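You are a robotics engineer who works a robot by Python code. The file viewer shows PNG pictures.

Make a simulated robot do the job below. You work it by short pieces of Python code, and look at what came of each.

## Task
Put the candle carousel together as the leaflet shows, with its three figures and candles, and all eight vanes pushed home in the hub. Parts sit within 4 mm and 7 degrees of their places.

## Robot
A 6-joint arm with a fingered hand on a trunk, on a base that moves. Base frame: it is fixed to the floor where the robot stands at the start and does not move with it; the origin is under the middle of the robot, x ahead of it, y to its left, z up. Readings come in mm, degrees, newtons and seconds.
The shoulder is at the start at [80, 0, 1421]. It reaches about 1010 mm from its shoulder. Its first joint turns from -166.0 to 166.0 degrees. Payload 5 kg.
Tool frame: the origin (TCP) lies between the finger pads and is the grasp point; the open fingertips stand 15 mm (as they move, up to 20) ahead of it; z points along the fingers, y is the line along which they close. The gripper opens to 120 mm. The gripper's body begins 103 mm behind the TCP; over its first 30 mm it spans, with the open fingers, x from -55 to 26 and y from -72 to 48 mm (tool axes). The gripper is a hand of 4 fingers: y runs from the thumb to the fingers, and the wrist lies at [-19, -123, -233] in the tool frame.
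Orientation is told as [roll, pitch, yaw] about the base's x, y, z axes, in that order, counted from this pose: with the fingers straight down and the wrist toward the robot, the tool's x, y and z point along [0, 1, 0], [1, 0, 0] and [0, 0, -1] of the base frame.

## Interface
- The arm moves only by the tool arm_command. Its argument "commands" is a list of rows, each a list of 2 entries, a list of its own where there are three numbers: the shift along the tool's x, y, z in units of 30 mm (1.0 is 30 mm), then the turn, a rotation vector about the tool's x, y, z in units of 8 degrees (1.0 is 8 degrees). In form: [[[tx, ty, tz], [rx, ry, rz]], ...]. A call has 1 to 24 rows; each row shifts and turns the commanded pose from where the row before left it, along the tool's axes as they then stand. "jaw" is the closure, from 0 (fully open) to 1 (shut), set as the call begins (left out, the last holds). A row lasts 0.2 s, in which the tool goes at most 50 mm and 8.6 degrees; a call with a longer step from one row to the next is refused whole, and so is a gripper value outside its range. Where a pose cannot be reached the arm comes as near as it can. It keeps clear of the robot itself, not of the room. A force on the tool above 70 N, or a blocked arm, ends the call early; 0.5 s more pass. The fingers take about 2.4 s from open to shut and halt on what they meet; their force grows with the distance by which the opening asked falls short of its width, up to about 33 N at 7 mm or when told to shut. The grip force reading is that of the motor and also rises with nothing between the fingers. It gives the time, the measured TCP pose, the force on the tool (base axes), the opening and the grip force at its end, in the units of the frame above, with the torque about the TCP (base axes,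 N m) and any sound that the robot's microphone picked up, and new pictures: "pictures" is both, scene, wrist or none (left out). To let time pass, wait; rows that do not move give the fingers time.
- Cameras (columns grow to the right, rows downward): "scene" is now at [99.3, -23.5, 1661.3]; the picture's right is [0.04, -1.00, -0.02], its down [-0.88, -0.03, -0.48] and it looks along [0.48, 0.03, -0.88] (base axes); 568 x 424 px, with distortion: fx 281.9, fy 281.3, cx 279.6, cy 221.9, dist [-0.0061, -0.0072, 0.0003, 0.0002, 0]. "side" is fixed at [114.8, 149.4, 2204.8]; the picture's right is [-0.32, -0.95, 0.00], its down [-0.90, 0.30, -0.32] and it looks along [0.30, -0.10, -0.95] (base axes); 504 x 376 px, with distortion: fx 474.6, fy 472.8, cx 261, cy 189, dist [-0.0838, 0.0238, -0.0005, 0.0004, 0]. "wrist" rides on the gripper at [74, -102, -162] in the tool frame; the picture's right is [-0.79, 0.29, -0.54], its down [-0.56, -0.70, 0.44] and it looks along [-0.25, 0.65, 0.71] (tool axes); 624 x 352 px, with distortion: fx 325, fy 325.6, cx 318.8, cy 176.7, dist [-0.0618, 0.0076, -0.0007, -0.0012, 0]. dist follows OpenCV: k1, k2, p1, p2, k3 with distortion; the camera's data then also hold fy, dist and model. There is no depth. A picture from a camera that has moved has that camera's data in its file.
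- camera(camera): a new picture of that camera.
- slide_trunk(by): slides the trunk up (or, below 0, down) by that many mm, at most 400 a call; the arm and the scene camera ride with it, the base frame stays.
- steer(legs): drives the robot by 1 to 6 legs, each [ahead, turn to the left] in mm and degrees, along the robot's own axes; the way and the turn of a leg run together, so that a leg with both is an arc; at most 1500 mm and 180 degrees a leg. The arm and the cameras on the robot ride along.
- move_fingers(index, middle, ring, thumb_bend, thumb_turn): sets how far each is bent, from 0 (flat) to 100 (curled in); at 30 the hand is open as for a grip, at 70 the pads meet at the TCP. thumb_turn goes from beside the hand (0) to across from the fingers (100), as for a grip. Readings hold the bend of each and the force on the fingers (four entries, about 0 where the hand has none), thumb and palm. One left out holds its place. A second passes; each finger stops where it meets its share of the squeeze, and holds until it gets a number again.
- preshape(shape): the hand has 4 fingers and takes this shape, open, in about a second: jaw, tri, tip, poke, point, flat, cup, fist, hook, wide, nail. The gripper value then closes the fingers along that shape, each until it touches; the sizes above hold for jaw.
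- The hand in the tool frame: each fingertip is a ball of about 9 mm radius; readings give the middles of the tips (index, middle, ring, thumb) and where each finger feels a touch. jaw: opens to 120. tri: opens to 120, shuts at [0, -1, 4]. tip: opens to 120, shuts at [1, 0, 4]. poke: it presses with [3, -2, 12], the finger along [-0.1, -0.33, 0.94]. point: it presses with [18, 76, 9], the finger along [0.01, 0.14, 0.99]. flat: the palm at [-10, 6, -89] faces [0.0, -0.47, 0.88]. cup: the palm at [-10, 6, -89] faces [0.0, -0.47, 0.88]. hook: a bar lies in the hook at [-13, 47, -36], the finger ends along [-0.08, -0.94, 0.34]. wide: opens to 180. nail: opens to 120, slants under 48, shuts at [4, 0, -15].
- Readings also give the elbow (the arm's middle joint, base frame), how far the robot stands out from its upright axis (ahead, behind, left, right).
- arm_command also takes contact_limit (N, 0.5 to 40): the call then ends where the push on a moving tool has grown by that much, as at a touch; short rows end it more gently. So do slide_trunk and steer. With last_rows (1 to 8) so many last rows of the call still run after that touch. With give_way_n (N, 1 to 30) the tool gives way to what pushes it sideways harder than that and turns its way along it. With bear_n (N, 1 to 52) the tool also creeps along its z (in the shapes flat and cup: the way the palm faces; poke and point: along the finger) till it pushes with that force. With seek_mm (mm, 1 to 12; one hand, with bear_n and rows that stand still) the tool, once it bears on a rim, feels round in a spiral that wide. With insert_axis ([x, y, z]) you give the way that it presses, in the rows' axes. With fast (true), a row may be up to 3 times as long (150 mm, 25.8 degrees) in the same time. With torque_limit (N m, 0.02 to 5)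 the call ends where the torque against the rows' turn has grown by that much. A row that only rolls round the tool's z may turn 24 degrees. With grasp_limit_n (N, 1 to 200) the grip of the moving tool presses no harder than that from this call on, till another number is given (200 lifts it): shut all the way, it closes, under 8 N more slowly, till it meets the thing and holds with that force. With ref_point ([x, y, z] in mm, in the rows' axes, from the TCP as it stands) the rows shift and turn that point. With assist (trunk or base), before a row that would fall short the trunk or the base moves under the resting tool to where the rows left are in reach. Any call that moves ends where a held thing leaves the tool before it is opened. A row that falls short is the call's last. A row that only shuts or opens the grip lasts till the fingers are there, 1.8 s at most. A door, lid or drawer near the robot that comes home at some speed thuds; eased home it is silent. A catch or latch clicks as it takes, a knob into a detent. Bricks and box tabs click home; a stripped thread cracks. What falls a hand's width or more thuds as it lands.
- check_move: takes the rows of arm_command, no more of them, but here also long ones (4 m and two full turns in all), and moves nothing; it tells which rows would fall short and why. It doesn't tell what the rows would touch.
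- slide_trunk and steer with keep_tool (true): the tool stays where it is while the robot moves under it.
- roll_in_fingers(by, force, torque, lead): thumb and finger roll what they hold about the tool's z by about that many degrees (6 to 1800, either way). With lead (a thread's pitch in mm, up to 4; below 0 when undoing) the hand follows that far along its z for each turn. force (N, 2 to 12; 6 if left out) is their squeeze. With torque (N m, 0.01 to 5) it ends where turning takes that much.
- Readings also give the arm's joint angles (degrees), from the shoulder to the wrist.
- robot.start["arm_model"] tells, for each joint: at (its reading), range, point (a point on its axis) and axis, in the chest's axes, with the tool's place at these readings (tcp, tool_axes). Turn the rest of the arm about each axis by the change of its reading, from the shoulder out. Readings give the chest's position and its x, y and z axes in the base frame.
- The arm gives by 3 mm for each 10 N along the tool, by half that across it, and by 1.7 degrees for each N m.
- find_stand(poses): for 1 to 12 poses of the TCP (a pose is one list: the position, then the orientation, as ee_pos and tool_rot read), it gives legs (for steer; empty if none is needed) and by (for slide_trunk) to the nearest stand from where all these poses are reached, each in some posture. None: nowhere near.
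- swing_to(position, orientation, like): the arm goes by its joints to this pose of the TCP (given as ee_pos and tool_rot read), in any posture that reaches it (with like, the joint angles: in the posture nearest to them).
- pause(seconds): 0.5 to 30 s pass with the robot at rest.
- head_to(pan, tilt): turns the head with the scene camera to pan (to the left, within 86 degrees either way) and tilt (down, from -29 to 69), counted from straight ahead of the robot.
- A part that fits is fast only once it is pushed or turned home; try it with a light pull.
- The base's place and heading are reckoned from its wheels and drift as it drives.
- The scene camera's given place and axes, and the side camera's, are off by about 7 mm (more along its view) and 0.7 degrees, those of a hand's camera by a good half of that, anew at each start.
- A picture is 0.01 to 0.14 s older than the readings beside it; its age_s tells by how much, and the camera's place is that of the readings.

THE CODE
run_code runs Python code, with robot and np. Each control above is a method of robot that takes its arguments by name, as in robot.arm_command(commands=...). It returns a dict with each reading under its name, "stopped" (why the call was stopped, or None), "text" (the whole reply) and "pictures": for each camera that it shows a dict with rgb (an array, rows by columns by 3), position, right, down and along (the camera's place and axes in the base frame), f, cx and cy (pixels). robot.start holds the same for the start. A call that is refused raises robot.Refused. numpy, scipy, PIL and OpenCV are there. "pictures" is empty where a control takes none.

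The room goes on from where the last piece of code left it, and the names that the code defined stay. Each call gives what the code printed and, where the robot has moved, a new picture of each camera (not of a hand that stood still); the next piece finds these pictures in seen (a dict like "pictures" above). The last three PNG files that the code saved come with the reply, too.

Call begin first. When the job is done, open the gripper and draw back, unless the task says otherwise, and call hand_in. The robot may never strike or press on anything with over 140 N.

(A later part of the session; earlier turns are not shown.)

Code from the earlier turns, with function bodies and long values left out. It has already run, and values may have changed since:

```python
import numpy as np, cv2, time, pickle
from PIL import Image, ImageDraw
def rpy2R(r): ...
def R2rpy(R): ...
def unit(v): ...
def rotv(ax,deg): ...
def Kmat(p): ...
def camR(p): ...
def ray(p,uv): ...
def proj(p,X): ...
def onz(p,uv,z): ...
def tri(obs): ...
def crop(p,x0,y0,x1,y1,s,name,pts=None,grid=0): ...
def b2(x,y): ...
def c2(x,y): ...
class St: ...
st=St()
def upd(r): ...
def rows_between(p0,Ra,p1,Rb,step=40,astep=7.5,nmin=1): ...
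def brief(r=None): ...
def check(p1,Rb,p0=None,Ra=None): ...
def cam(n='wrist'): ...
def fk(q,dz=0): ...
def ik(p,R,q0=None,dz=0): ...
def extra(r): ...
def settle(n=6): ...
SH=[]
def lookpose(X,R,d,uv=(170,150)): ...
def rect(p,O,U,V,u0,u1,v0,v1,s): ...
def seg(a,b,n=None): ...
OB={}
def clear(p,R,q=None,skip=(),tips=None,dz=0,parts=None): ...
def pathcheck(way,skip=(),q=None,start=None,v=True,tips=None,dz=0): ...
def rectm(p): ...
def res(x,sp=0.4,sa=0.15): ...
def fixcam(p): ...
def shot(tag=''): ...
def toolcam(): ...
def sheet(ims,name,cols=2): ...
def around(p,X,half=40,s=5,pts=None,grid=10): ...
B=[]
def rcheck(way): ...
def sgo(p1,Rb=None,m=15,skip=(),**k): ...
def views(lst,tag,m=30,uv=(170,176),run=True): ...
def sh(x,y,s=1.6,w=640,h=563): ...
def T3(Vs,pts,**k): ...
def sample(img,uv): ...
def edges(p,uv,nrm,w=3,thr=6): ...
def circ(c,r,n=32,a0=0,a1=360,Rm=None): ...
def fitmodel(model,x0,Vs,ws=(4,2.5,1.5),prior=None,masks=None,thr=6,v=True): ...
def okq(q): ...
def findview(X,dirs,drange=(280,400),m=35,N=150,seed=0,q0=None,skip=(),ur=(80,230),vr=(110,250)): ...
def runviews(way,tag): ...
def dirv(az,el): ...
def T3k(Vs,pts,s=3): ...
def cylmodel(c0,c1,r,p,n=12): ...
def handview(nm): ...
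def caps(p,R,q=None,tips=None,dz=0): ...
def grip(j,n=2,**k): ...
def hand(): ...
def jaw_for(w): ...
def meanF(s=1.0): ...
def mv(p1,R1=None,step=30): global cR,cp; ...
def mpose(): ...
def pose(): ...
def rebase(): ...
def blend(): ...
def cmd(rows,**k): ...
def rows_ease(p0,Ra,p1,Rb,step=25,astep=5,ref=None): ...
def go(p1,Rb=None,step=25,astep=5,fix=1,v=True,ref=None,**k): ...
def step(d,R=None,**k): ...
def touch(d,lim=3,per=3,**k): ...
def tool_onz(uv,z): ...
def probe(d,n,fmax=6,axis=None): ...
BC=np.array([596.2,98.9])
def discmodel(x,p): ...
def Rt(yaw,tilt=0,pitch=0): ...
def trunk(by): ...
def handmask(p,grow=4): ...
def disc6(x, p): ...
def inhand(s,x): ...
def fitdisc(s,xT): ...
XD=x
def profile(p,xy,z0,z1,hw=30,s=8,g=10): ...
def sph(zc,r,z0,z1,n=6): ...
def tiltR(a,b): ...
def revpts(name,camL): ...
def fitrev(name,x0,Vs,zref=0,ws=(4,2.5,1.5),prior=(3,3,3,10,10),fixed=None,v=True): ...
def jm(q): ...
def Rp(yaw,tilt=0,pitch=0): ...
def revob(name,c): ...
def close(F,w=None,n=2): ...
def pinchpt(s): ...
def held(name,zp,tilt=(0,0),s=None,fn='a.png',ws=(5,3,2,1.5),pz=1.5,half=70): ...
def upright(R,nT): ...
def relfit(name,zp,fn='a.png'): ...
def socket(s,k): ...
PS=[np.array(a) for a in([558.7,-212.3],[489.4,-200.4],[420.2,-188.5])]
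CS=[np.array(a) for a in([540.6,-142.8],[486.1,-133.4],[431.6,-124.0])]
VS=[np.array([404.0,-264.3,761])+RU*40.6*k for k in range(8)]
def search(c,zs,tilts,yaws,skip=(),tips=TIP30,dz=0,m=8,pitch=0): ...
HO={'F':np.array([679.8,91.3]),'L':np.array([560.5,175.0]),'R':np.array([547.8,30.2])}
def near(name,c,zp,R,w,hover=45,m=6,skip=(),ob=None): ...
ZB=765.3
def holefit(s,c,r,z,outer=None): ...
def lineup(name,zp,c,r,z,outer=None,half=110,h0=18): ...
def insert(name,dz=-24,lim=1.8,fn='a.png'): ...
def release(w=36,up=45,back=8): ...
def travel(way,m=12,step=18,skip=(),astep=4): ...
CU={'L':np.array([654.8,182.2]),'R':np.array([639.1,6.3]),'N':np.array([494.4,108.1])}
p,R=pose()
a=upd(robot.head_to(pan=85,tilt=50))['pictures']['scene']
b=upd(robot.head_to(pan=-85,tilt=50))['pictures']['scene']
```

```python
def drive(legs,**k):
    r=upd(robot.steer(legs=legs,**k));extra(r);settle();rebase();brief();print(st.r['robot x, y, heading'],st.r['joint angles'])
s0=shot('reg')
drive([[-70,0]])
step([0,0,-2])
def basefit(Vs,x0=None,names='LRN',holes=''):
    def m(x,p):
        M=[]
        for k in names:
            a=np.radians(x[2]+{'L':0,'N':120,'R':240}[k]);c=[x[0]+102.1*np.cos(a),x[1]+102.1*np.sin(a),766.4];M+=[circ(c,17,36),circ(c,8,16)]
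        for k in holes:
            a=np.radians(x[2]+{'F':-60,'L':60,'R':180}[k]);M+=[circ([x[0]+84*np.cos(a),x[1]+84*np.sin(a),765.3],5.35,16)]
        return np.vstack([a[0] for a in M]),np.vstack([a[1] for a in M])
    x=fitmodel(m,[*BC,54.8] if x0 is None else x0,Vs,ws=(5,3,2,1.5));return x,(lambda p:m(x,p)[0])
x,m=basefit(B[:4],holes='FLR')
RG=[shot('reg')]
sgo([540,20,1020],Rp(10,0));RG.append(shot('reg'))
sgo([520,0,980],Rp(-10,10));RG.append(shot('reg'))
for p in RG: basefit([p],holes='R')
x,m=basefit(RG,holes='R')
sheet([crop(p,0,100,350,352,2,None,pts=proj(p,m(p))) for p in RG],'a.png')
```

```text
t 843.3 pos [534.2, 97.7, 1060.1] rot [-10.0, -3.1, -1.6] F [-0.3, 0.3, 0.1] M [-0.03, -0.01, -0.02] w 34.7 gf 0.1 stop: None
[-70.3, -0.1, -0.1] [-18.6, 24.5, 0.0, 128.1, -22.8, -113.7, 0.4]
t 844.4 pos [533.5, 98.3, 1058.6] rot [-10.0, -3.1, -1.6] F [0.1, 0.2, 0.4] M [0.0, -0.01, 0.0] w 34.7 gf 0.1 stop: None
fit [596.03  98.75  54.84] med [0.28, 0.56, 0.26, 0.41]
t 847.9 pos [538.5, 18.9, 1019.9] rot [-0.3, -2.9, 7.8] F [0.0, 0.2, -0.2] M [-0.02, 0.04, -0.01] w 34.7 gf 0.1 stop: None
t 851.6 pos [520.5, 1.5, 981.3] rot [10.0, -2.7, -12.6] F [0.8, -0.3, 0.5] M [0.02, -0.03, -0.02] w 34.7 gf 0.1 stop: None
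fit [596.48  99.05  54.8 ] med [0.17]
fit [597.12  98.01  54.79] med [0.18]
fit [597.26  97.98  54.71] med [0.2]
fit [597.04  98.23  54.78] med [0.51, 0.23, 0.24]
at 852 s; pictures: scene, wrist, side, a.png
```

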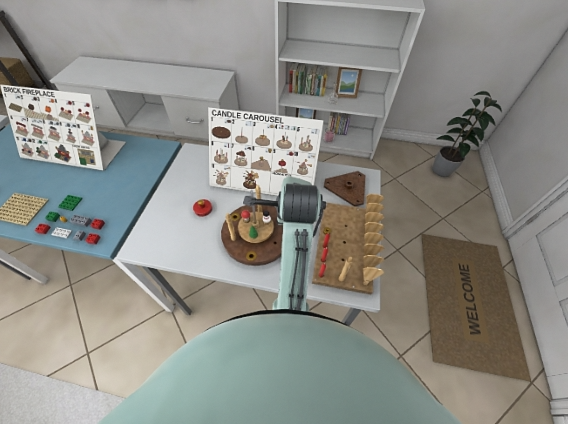

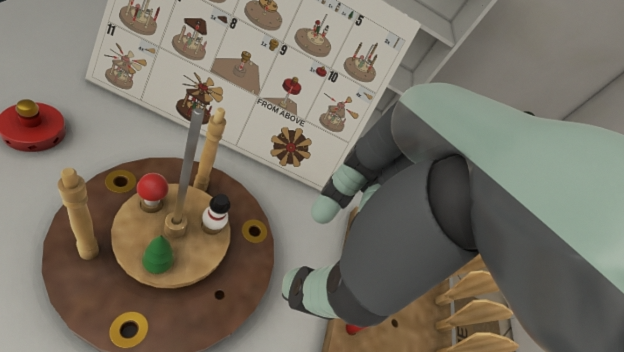

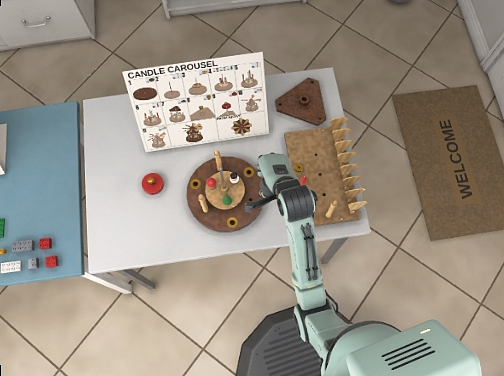

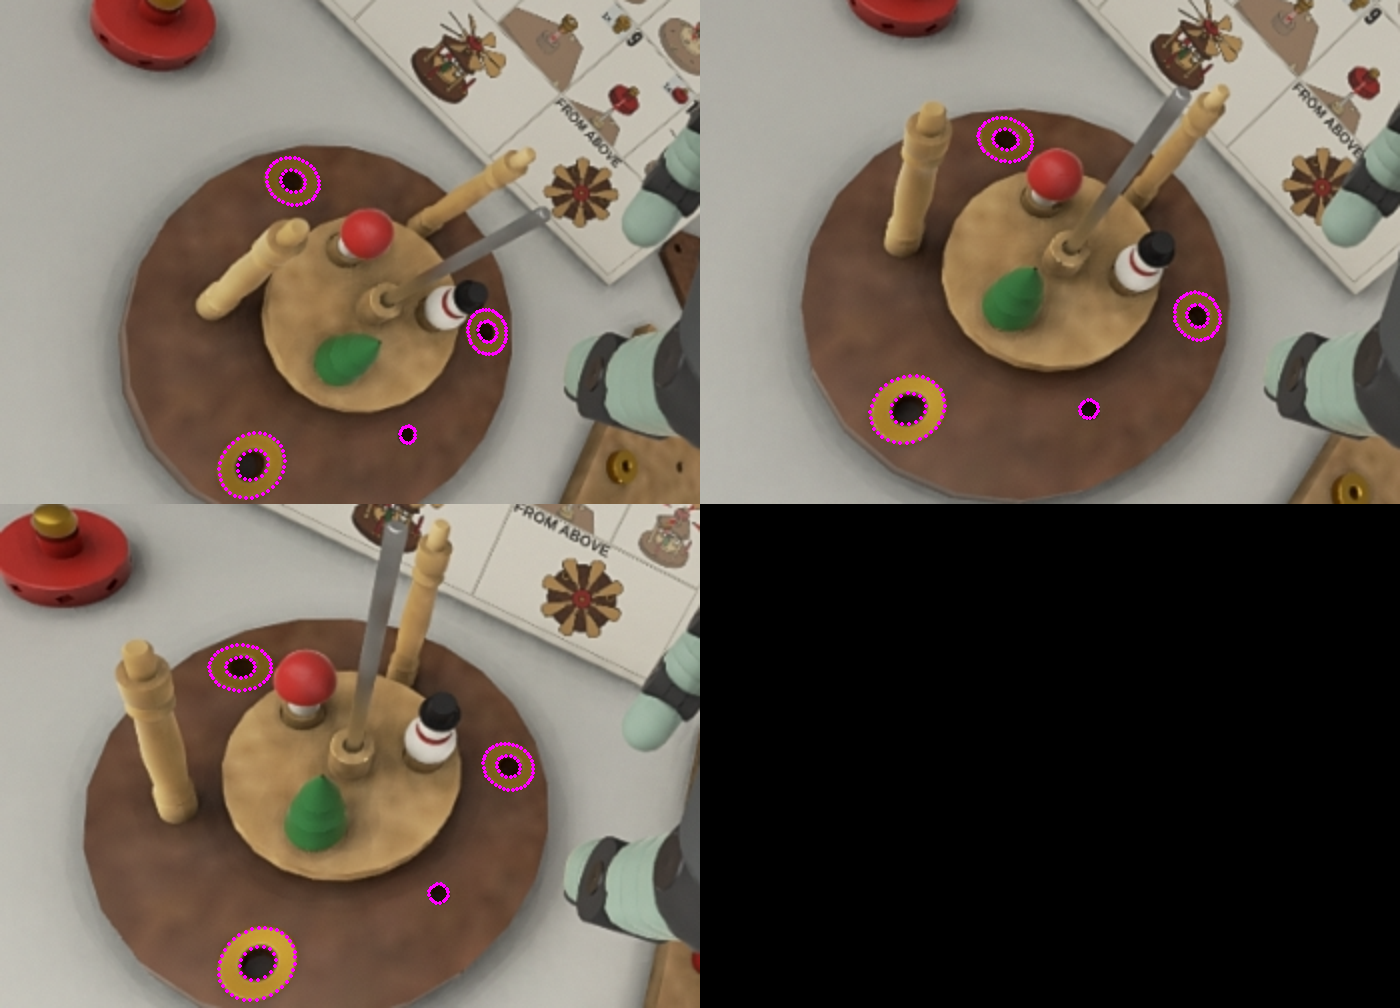

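```python
def reg(x,old):
    global BC,PS,CS,VS,HO,CU,XD,BA
    Rm=rotv([0,0,1],x[2]-old[2]);c0=np.r_[old[:2],0];c1=np.r_[x[:2],0]
    T=lambda v:(np.array(v)-c0)@Rm.T+c1
    T2=lambda v:T(np.r_[v[:2],0])[:2]
    for k in OB: OB[k]=T(OB[k])
    BC=np.array(x[:2]);BA=x[2];PS=[T2(v) for v in PS];CS=[T2(v) for v in CS];VS=[T(v) for v in VS]
    HO={k:T2(v) for k,v in HO.items()};CU={k:T2(v) for k,v in CU.items()};XD=np.r_[T(XD[:3]),XD[3:]]
    return T
reg(x,[596.1,98.8,54.84])
Rg=Rp(15,-15)
travel([([480,-120,990],Rg),([425,-187,960],Rg)])
c,e=near('postin',[*PS[2],745],139,Rg,36,ob='post2')
```

```text
[ 480. -120.  990.] [-14.97  -3.26  13.9 ] clear (90.2, 'th', 'post2') ikerr 0.0 jump 9 [  19.18    9.34    0.    134.81   10.78 -101.86  -31.61]
[ 425. -187.  960.] [-14.97  -3.26  13.9 ] clear (42.5, 'th', 'post2') ikerr 0.0 jump 5 [ 34.1    3.51   0.   135.44  20.57 -99.38 -42.1 ]
t 864.6 pos [426.7, -186.8, 960.5] rot [-14.9, -3.4, 14.1] F [0.3, 1.1, 0.7] M [-0.02, 0.02, 0.0] w 34.7 gf 0.1 stop: None
[ 422.25 -186.67  933.37] [-14.97  -3.26  13.9 ] clear (55.9, 'th', 'vane0') ikerr 0.0 jump 2 [ 30.67   0.41   0.   133.45  17.37 -94.03 -42.21]
[ 422.25 -186.67  888.37] [-14.97  -3.26  13.9 ] clear (36.1, 'th', 'vane0') ikerr 0.0 jump 4 [ 30.78  -3.48   0.   128.72  17.44 -85.83 -44.86]
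t 868.8 pos [423.6, -184.5, 933.1] rot [-14.9, -3.4, 14.1] F [-0.6, 0.3, -0.1] M [-0.04, -0.01, -0.01] w 34.7 gf 0.1 stop: None
fit [ 422.58 -187.78  745.1     0.15    0.  ] med [0.19]
hover err [ 0.77 -0.55  0.1 ]
t 872.6 pos [422.2, -185.2, 888.6] rot [-14.9, -3.4, 14.1] F [0.5, -0.9, -0.4] M [-0.04, 0.02, -0.03] w 34.7 gf 0.0 stop: None
fit [ 421.72 -188.54  884.17    0.23    0.05] med [0.21]
pinch err [-1.14 -1.95  0.4 ]
at 873 s; pictures: scene, wrist, side, a.png
```

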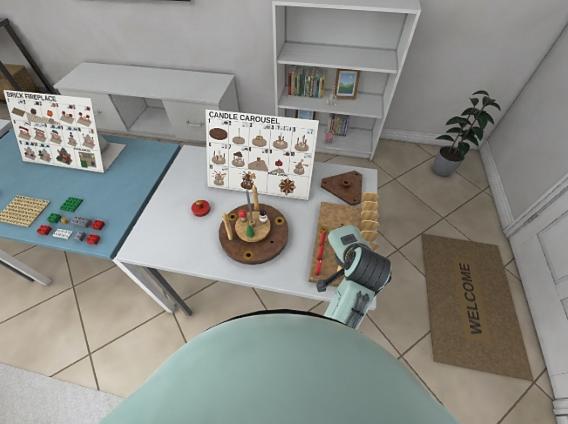

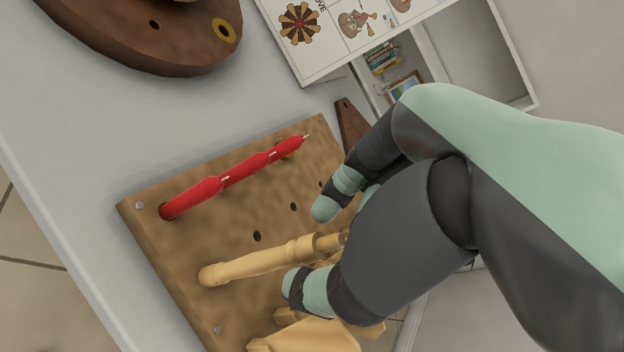

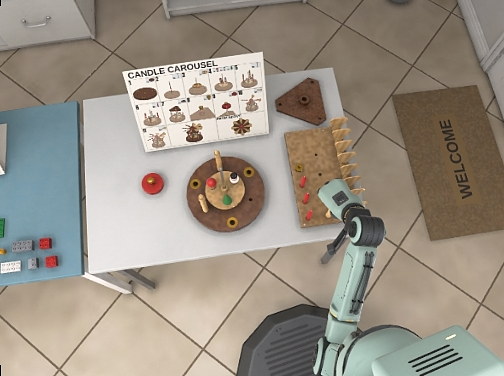

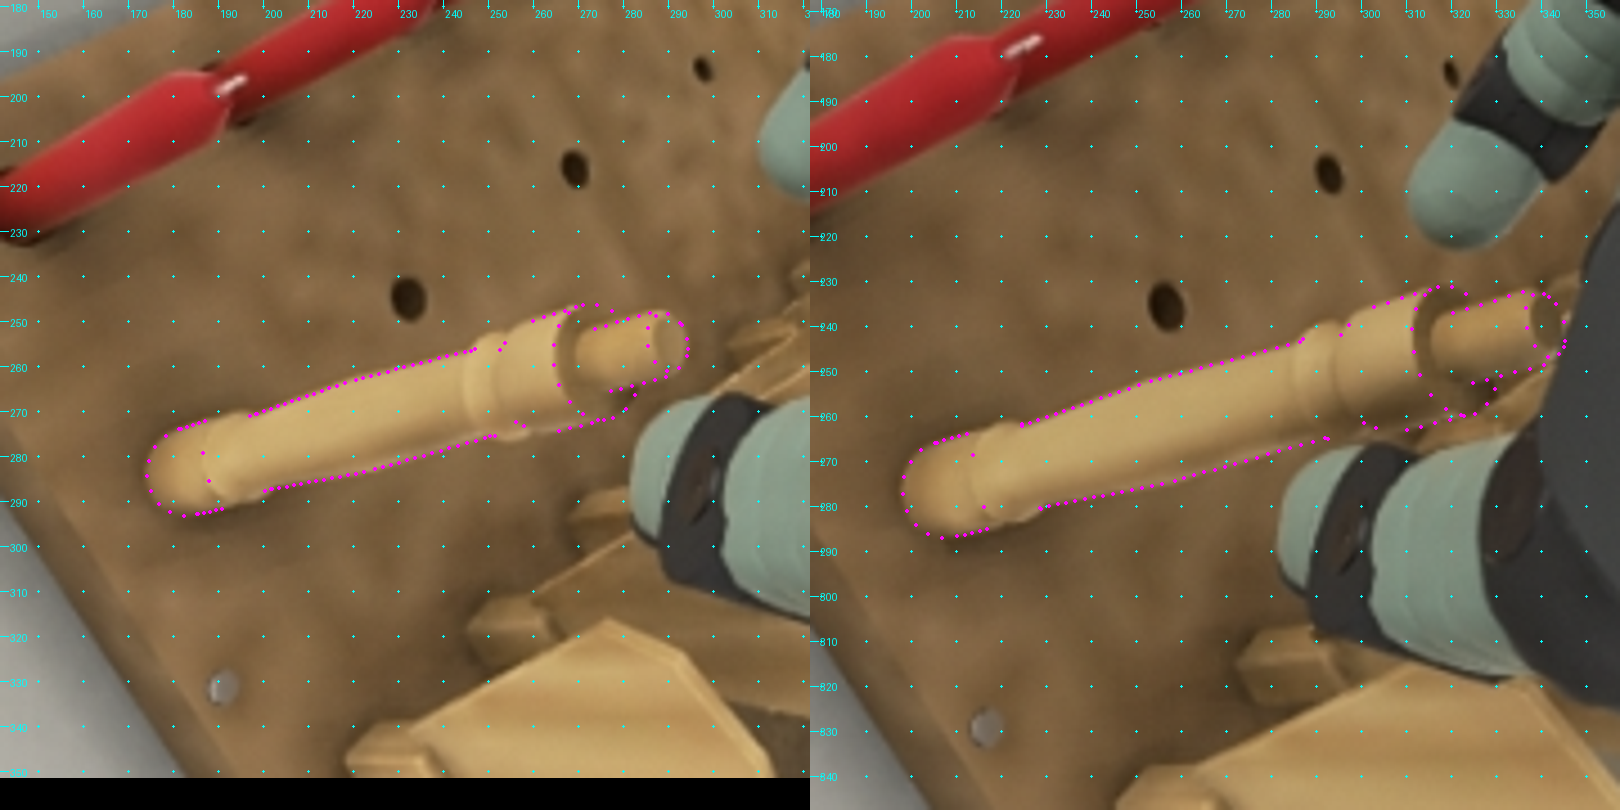

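```python
step(e*[.75,.75,0])
close(5,w=25)
assert min(st.r['finger forces'][0],st.r['finger forces'][4])>2
touch([0,0,24],lim=2.5,per=1.5);hand()
step([0,0,25],step=5,fix=0)
travel([([470,-195,1015],pose()[1])],step=12)
s,x,foot,st.fT,st.nT=held('post',139,fn='c.png',half=110,ws=(8,5,3,2,1.5))
assert np.abs(x[3:]).max()<4
R=upright(Rp(-15,-15),st.nT);pT=np.r_[HO['R'],ZB]-R@st.fT
travel([([530,-50,1015],R),(pT+[-5,-10,60],R),(pT+[0,0,35],R)],step=14)
lineup('post',139,HO['R'],5.35,ZB)
```

```text
t 873.8 pos [421.3, -187.9, 888.0] rot [-14.9, -3.4, 14.1] F [-0.3, 0.7, 0.0] M [-0.03, 0.0, 0.02] w 34.7 gf 0.1 stop: None
  w 26.6 gf 0.0 ff [0.0, 0.1, 0.1, 0.1, 0.1, 0.0] tips [[1.2, 20.8, 4.3], [-11.1, -5.5, -56.1], [-32.5, -7.9, -64.7], [0.0, -23.0, 3.7]] 
  w 11.2 gf 5.0 ff [5.7, 0.0, 0.1, 0.0, 5.8, 0.1] tips [[2.4, 15.6, 5.9], [-11.3, -4.9, -61.4], [-32.8, -8.7, -70.7], [0.6, -17.1, 3.9]] [[0.5, 8.9, 4.6], None, None, [1.2, -8.3, 4.6]]
  w 10.5 gf 4.8 ff [5.8, 0.0, 0.0, 0.1, 5.7, 0.0] tips [[2.4, 15.6, 5.9], [-11.3, -3.1, -66.2], [-32.9, -6.3, -76.4], [0.6, -17.1, 3.9]] [[1.5, 9.2, 5.3], None, None, [1.3, -9.0, 4.4]]
t 882.0 pos [422.0, -187.9, 910.4] rot [-14.9, -3.4, 14.1] F [0.6, 0.0, 0.5] M [-0.01, 0.03, 0.01] w 10.5 gf 4.7 stop: None
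   moved [ 0.29  0.23 21.97] meanF [-0.08  0.19 -0.2 ]
  w 10.5 gf 4.8 ff [5.7, 0.0, 0.0, 0.0, 5.7, 0.1] tips [[2.4, 15.6, 5.9], [-11.3, -3.1, -66.2], [-32.9, -6.3, -76.4], [0.9, -16.8, 5.1]] [[1.1, 9.2, 5.3], None, None, [2.2, -8.9, 4.5]]
t 886.3 pos [422.1, -188.2, 936.3] rot [-14.9, -3.4, 14.1] F [-0.2, 0.6, 0.2] M [0.02, 0.02, -0.02] w 10.5 gf 5.1 stop: None
[ 470. -195. 1015.] [-14.94  -3.31  13.97] clear (78.5, 'th', 'vane0') ikerr 0.0 jump 5 [  27.78   15.03    0.    132.39   16.24 -106.47  -36.47]
t 889.4 pos [471.2, -195.0, 1013.0] rot [-14.9, -3.4, 14.0] F [-0.1, 1.7, 0.0] M [0.0, 0.02, 0.02] w 12.0 gf 4.8 stop: None
fit [ 469.41 -194.79 1010.86    0.87   -1.35] med [0.22]
held: off [-0.76  0.74  2.48] tilt [ 0.87 -1.35] foot [ 472.68 -192.67  871.91]
[ 530.  -50. 1015.] [-15.39  -1.85 -16.08] clear (138.4, 'th', 'vane1') ikerr 0.0 jump 8 [  -6.81   20.07    0.    123.71  -28.15 -107.93   -0.08]
[544.89  18.31 966.22] [-15.39  -1.85 -16.08] clear (67.6, 'f0', 'rod') ikerr 0.0 jump 3 [ -15.44   18.13    0.    115.65  -31.99 -102.14   10.19]
[549.89  28.31 941.22] [-15.39  -1.85 -16.08] clear (48.6, 'f0', 'rod') ikerr 0.0 jump 2 [-16.47  16.93   0.   112.39 -32.12 -98.76  13.27]
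t 900.5 pos [549.6, 27.3, 940.9] rot [-15.4, -1.8, -15.9] F [-0.1, 0.6, -0.5] M [-0.01, 0.0, 0.06] w 11.1 gf 5.3 stop: None
t 903.3 pos [550.5, 28.5, 923.3] rot [-15.4, -1.8, -15.9] F [-0.3, -0.7, 0.1] M [0.01, 0.04, -0.03] w 10.4 gf 5.0 stop: None
fit [551.97  27.46 919.15   0.    -0.05] med [0.26]
held: off [ 0.59 -1.72  0.56] tilt [ 0.   -0.05] foot [552.1   27.46 780.15]
fit [547.56  29.29] med [0.11]
hole [547.56  29.29 765.3 ] d [ -4.55   1.83 -14.85]
t 904.9 pos [545.6, 31.0, 921.7] rot [-15.5, -2.0, -15.9] F [-0.2, 0.3, 0.0] M [0.02, -0.02, 0.0] w 10.4 gf 5.3 stop: None
fit [547.77  29.64 917.59  -0.01  -0.16] med [0.23]
held: off [ 0.54 -1.68  0.55] tilt [-0.01 -0.16] foot [548.15  29.61 778.59]
fit [548.08  29.78] med [0.15]
hole [548.08  29.78 765.3 ] d [ -0.07   0.18 -13.29]
t 907.6 pos [545.9, 30.9, 913.4] rot [-15.4, -1.8, -15.9] F [0.4, -0.3, 0.5] M [-0.02, 0.01, 0.0] w 11.7 gf 4.7 stop: None
at 908 s; pictures: scene, wrist, side, c.png, a.png
```

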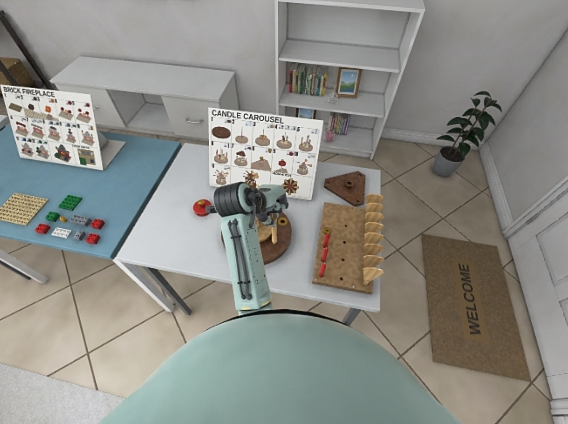

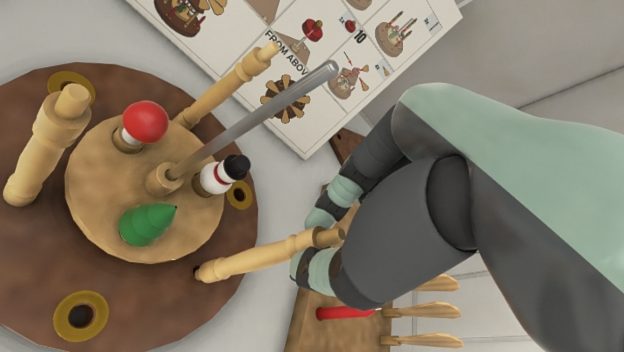

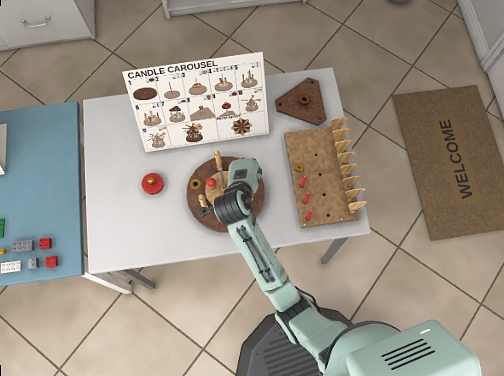

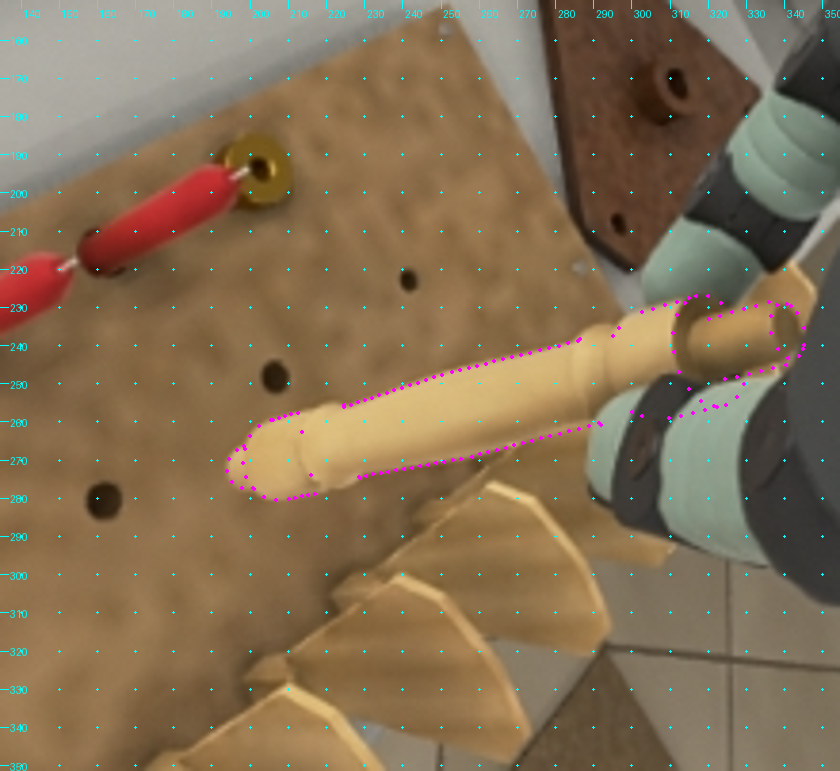

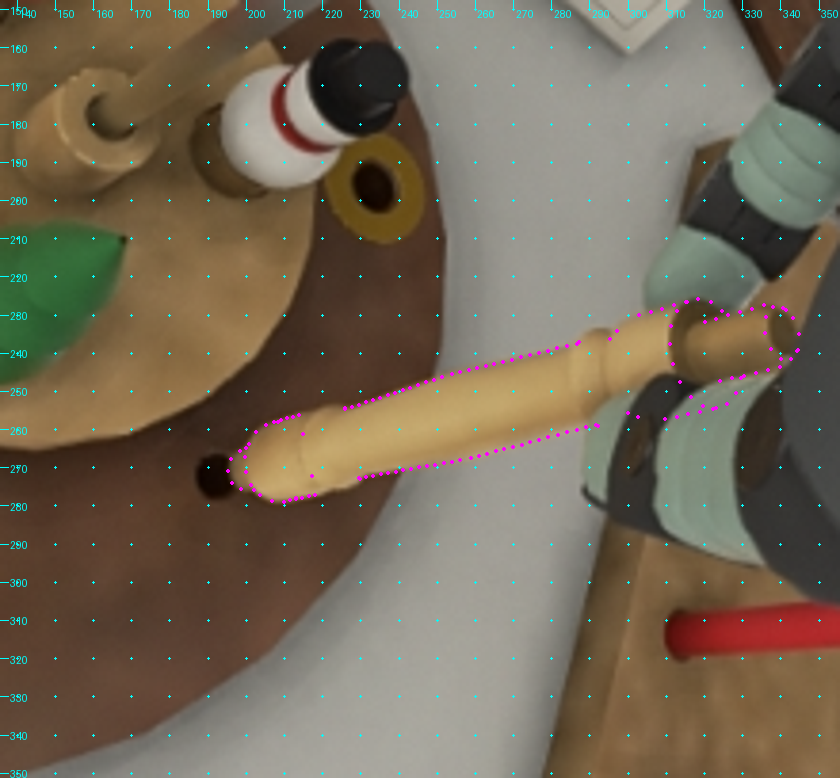

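```python
foot=insert('post',dz=-25,fn='c.png')
```

```text
>> stopped in row 7: the force on the tool changed by as much as was asked; the commanded pose now lies on the row's line, as far along as the tool got
t 909.6 pos [546.2, 31.3, 907.8] rot [-15.4, -1.8, -15.9] F [-0.2, -0.4, 0.0] M [0.01, 0.0, -0.01] w 11.9 gf 5.0 stop: stopped in row 7: the force on the tool changed by as much as was asked; the commanded pose now lies on the row's line, as far along as the tool got
   moved [ 0.76  0.84 -5.52] meanF [ 0.28 -0.25 -0.08]
foot [547.58  30.26 764.42]
  w 11.9 gf 5.0 ff [6.6, 0.1, 0.1, 0.0, 6.5, 0.1] tips [[2.7, 16.6, 5.1], [-11.3, -3.1, -66.2], [-32.9, -6.3, -76.4], [0.3, -15.8, 3.0]] [[1.0, 8.4, 5.1], None, None, [1.2, -8.6, 4.3]]
at 911 s; pictures: scene, wrist, side, c.png
```

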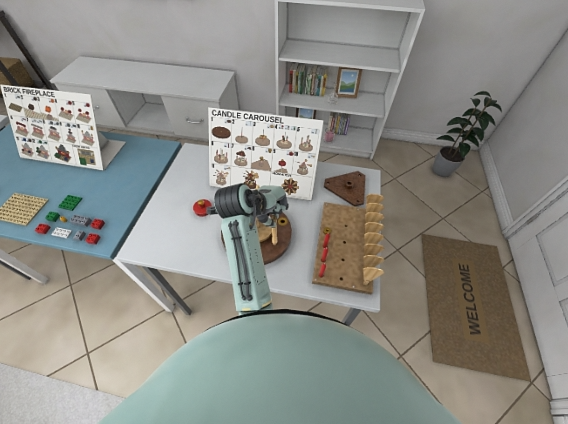

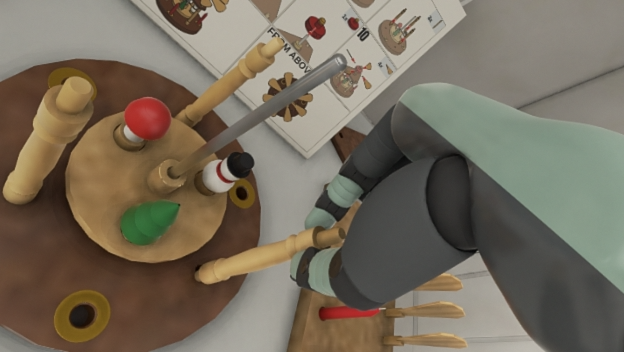

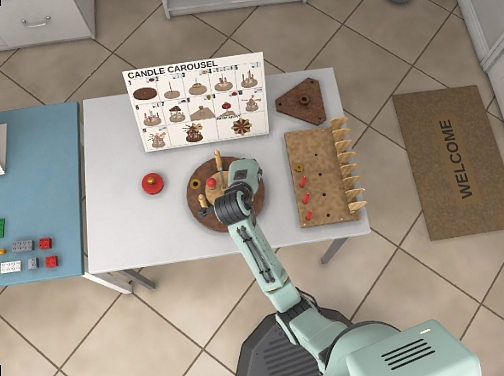

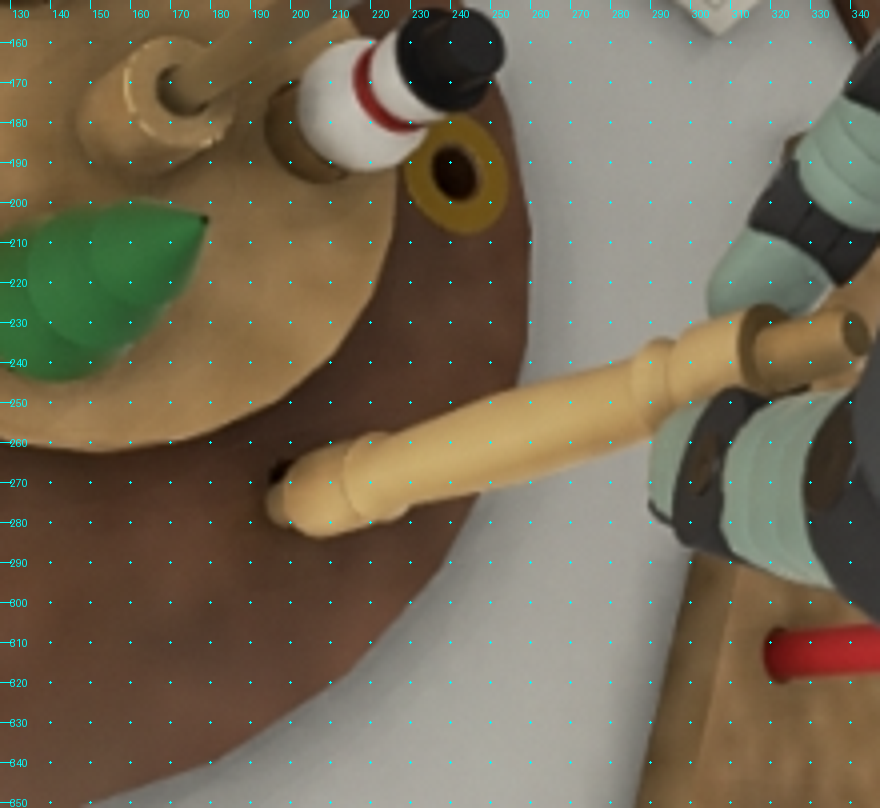

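```python
a,b=SH[-2],SH[-1]
step([0,0,10],step=3)
s=shot('post');n=s['tR']@st.nT
s,x,foot,st.fT,st.nT=held('post',138,s=s,half=110,ws=(7,4,2.5,1.5),fn='c.png');hand()
sheet([crop(p,180,250,230,295,11,None,grid=5) for p in (a,b,s)],'d.png',3)
```

```text
t 913.0 pos [546.6, 32.1, 919.1] rot [-15.4, -1.8, -15.9] F [-0.3, 0.4, 0.2] M [0.0, -0.02, -0.02] w 11.8 gf 5.0 stop: None
fit [547.89  31.07 913.37   0.19   1.69] med [0.19]
held: off [ 0.38 -0.99 -0.53] tilt [0.19 1.69] foot [543.81  31.53 775.43]
  w 11.8 gf 5.0 ff [6.1, 0.0, 0.0, 0.0, 6.1, 0.0] tips [[2.7, 16.6, 5.1], [-11.3, -3.1, -66.2], [-32.9, -6.3, -76.4], [0.3, -15.8, 3.0]] [[1.6, 8.9, 5.1], None, None, [1.5, -8.7, 3.9]]
at 913 s; pictures: scene, wrist, side, c.png, d.png
```

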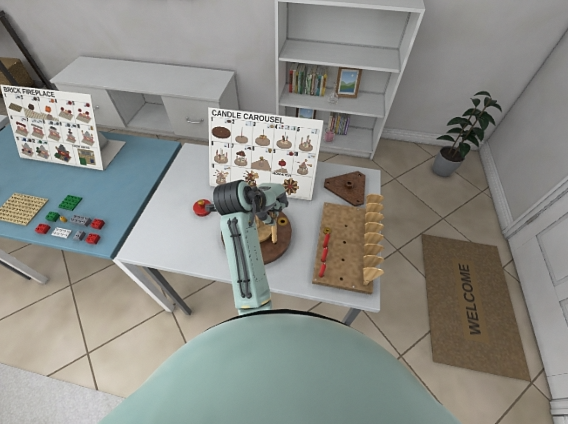

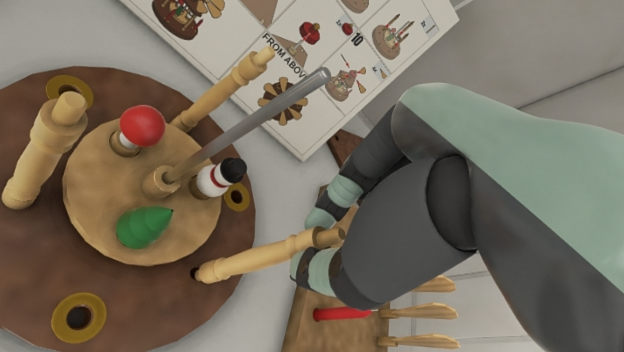

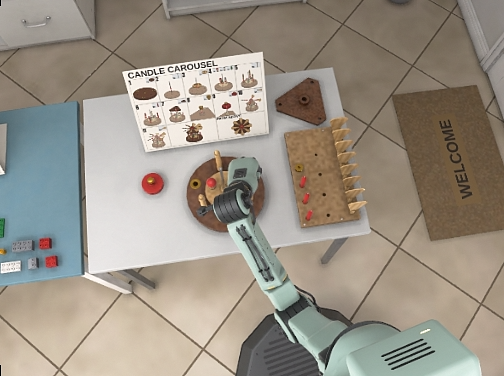

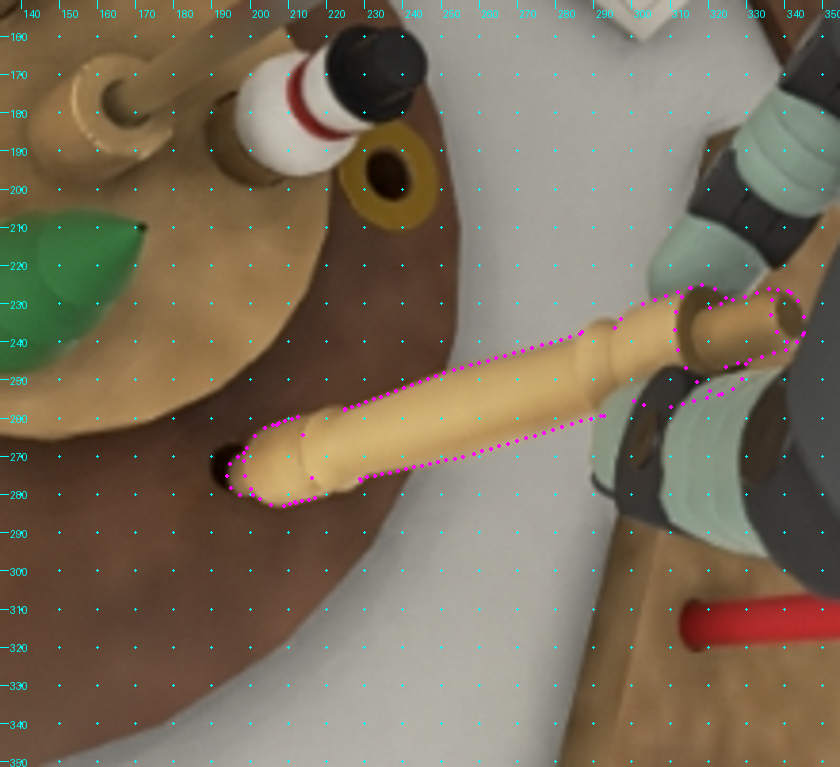

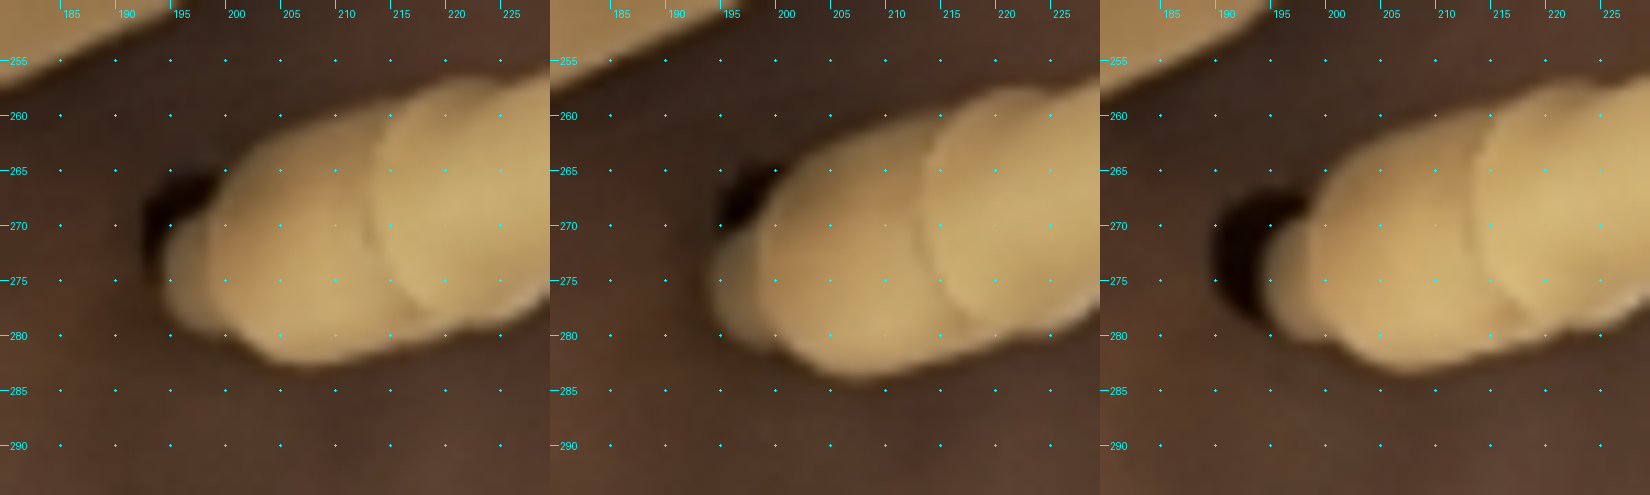

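```python
d1=onz(b,(199.7,270),ZB)-onz(b,(198.8,275.4),ZB);print('on surface',d1, b['tp'][:2]+d1[:2])
hh=onz(s,(194.8,272.9),ZB);print(hh-foot,s['tp'][:2]+(hh-foot)[:2])
d=(hh-foot);step([d[0],d[1],-6.5],step=3)
s2=shot('post');crop(s2,180,250,230,295,14,'d.png',grid=5);hand()
```

```text
on surface [4.79 0.45 0.  ] [551.38  31.53]
[  3.6   -1.27 -10.13] [550.49  30.59]
t 914.8 pos [550.0, 30.5, 911.6] rot [-15.4, -1.9, -15.9] F [0.3, 0.5, 0.4] M [-0.01, -0.01, 0.01] w 11.8 gf 5.1 stop: None
  w 11.8 gf 5.1 ff [6.2, 0.0, 0.0, 0.0, 6.1, 0.0] tips [[2.7, 16.6, 5.1], [-11.3, -3.1, -66.2], [-32.9, -6.3, -76.4], [0.3, -15.8, 3.0]] [[1.2, 8.9, 5.2], None, None, [0.9, -9.7, 4.1]]
at 915 s; pictures: scene, wrist, side, d.png
```

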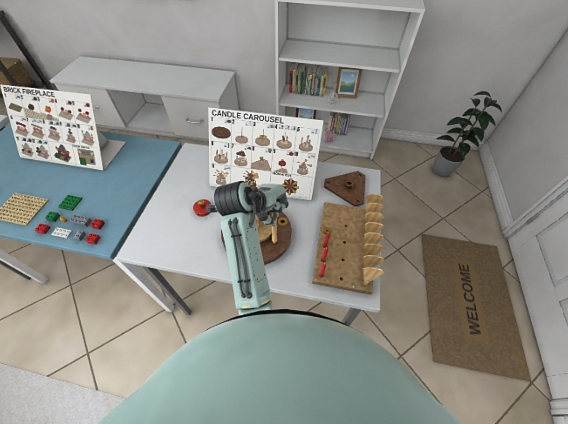

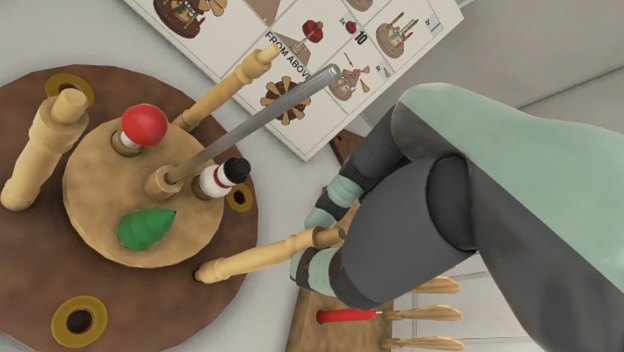

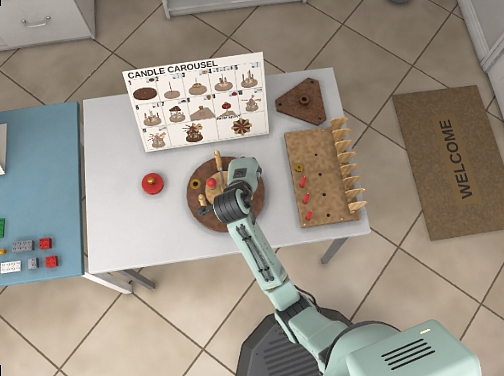

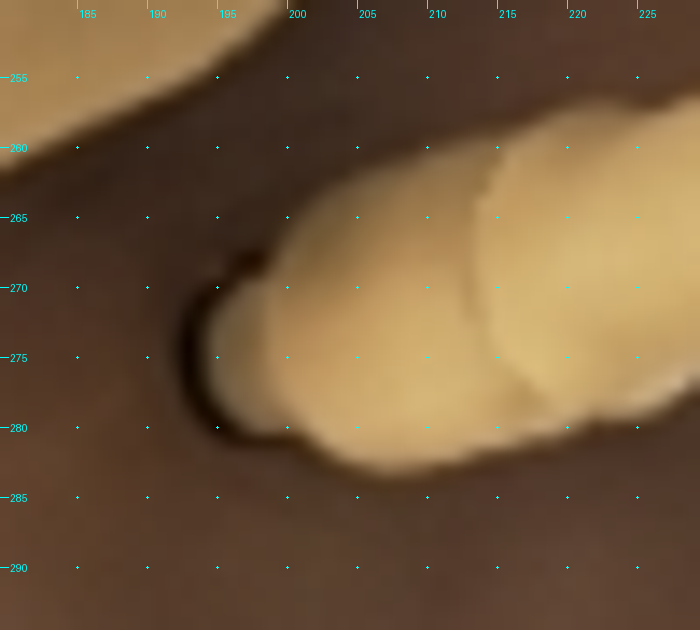

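```python
stp=touch([0.3,0,-9],lim=1.8,per=1);assert not stp
touch([-3,0.3,-14],lim=1.8,per=1)
s=shot('post');foot=s['tp']+s['tR']@st.fT;print(foot)
assert foot[2]<751.5
release();OB['postR']=revob('post',[*HO['R'],749.3])
s=shot('postR');x,m=fitrev('postin',[*HO['R'],749.3,0,0],[s],prior=(1,1,1,3,3));around(s,x[:3]+[0,0,70],110,4,pts=m(s)).save('c.png')
for i in (0,1,2): print(' cand',i,search(CS[i],[822,860],(-30,-15,8),range(-60,91,15),skip=('cand%d'%i,)))
for k,c in CU.items(): print(k,search(c,[825,865],(-30,-15,8),range(-60,121,15)))
```

```text
t 917.0 pos [550.5, 28.9, 903.2] rot [-15.4, -1.9, -15.9] F [0.6, 0.1, 0.5] M [-0.01, -0.01, -0.01] w 11.8 gf 4.5 stop: None
   moved [ 0.3  -1.56 -8.43] meanF [ 0.12 -0.08 -0.14]
   >> stopped in row 14: the force on the tool changed by as much as was asked; the commanded pose now lies on the row's line, as far along as the tool got
t 921.4 pos [548.1, 28.9, 892.2] rot [-15.4, -2.0, -15.9] F [-0.4, -0.2, -0.5] M [-0.02, -0.02, 0.0] w 11.4 gf 4.8 stop: stopped in row 14: the force on the tool changed by as much as was asked; the commanded pose now lies on the row's line, as far along as the tool got
   moved [ -2.1   -1.56 -10.53] meanF [-0.09  0.13  0.38]
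[545.07  28.7  748.92]
  w 35.9 gf 0.1 ff [0.0, 0.0, 0.0, 0.0, 0.0, 0.1] tips [[0.3, 26.9, 5.3], [-11.0, -5.6, -56.1], [-33.3, -8.4, -64.3], [-0.3, -28.4, 4.1]] 
t 929.0 pos [550.1, 30.4, 943.4] rot [-15.4, -2.0, -16.0] F [0.2, -0.6, -0.6] M [-0.03, 0.0, -0.01] w 35.9 gf 0.1 stop: None
fit [548.07  28.49 748.26   0.23   0.07] med [0.15]
 cand 0 [(-30, -60, 28, 8), (-30, -15, 11, 14), (-30, 45, 15, 11), (-30, 60, 27, 15), (-30, 75, 36, 18), (-30, 90, 20, 9), (-15, -60, 28, 13), (-15, -45, 22, 20), (-15, -30, 15, 16), (-15, -15, 9, 14), (-15, 30, 15, 15), (-15, 45, 24, 19), (-15, 60, 33, 17), (-15, 75, 42, 9), (-15, 90, 41, 1), (8, -60, 22, 15), (8, -45, 17, 13), (8, -30, 9, 12), (8, 0, 9, 17), (8, 15, 16, 21), (8, 30, 22, 18), (8, 45, 29, 11), (8, 60, 36, 5), (8, 75, 42, -1)]
 cand 1 [(-30, 45, 15, 3), (-30, 60, 27, 8), (-30, 75, 36, 13), (-30, 90, 36, 5), (-15, -60, 22, 10), (-15, -45, 11, 13), (-15, 30, 15, 8), (-15, 45, 24, 12), (-15, 60, 30, 13), (-15, 75, 33, 5), (8, -60, 22, 7), (8, -45, 17, 5), (8, -30, 9, 5), (8, 15, 9, 14), (8, 30, 10, 14)]
 cand 2 [(-30, -60, 14, 2), (-30, 60, 36, 1), (-30, 75, 42, 6), (-30, 90, 41, 1), (-15, -60, 22, 7), (-15, -45, 11, 6), (-15, 15, 15, -2), (-15, 30, 23, 1), (-15, 45, 25, 5), (-15, 60, 30, 9), (-15, 75, 33, 1), (8, -60, 28, -1), (8, -45, 19, -3), (8, -30, 10, -3), (8, 15, 9, 7), (8, 30, 10, 11)]
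L [(-30, -30, 40, 20), (-30, -15, 34, 26), (-30, 0, 28, 33), (-30, 15, 21, 32), (-30, 30, 12, 27), (-15, -60, 32, 10), (-15, -45, 37, 16), (-15, -30, 36, 22), (-15, -15, 34, 28), (-15, 0, 26, 34), (-15, 15, 18, 31), (-15, 30, 14, 29), (-15, 105, 10, 20), (-15, 120, 17, 15), (8, -60, 13, 17), (8, -45, 15, 25), (8, -30, 16, 31), (8, -15, 17, 29)]
R [(-30, 15, 9, 21), (-15, -15, 10, 28), (-15, 0, 16, 25), (-15, 15, 18, 23), (-15, 30, 22, 24), (-15, 45, 19, 26), (-15, 60, 21, 29), (-15, 75, 10, 22), (8, -15, 20, 23), (8, 0, 27, 25), (8, 15, 38, 27), (8, 30, 41, 30), (8, 45, 29, 24), (8, 60, 21, 18), (8, 75, 21, 13), (8, 90, 10, 10)]
N [(-30, 0, 10, 12), (-30, 15, 13, 7), (-30, 30, 18, 3), (-30, 45, 29, 1), (-30, 60, 36, 1), (-30, 75, 41, 4), (-30, 90, 42, 9), (-30, 105, 37, 13), (-30, 120, 31, 4), (-15, -45, 14, 2), (-15, 15, 16, 6), (-15, 30, 18, 5), (-15, 45, 22, 6), (-15, 60, 28, 9), (-15, 75, 33, 12), (-15, 90, 34, 12), (-15, 105, 34, 4), (8, -60, 21, 7), (8, -45, 22, 11), (8, -30, 14, 7), (8, 15, 9, 7), (8, 30, 11, 10), (8, 75, 10, 6), (8, 90, 12, -1)]
at 929 s; pictures: scene, wrist, side, c.png
```

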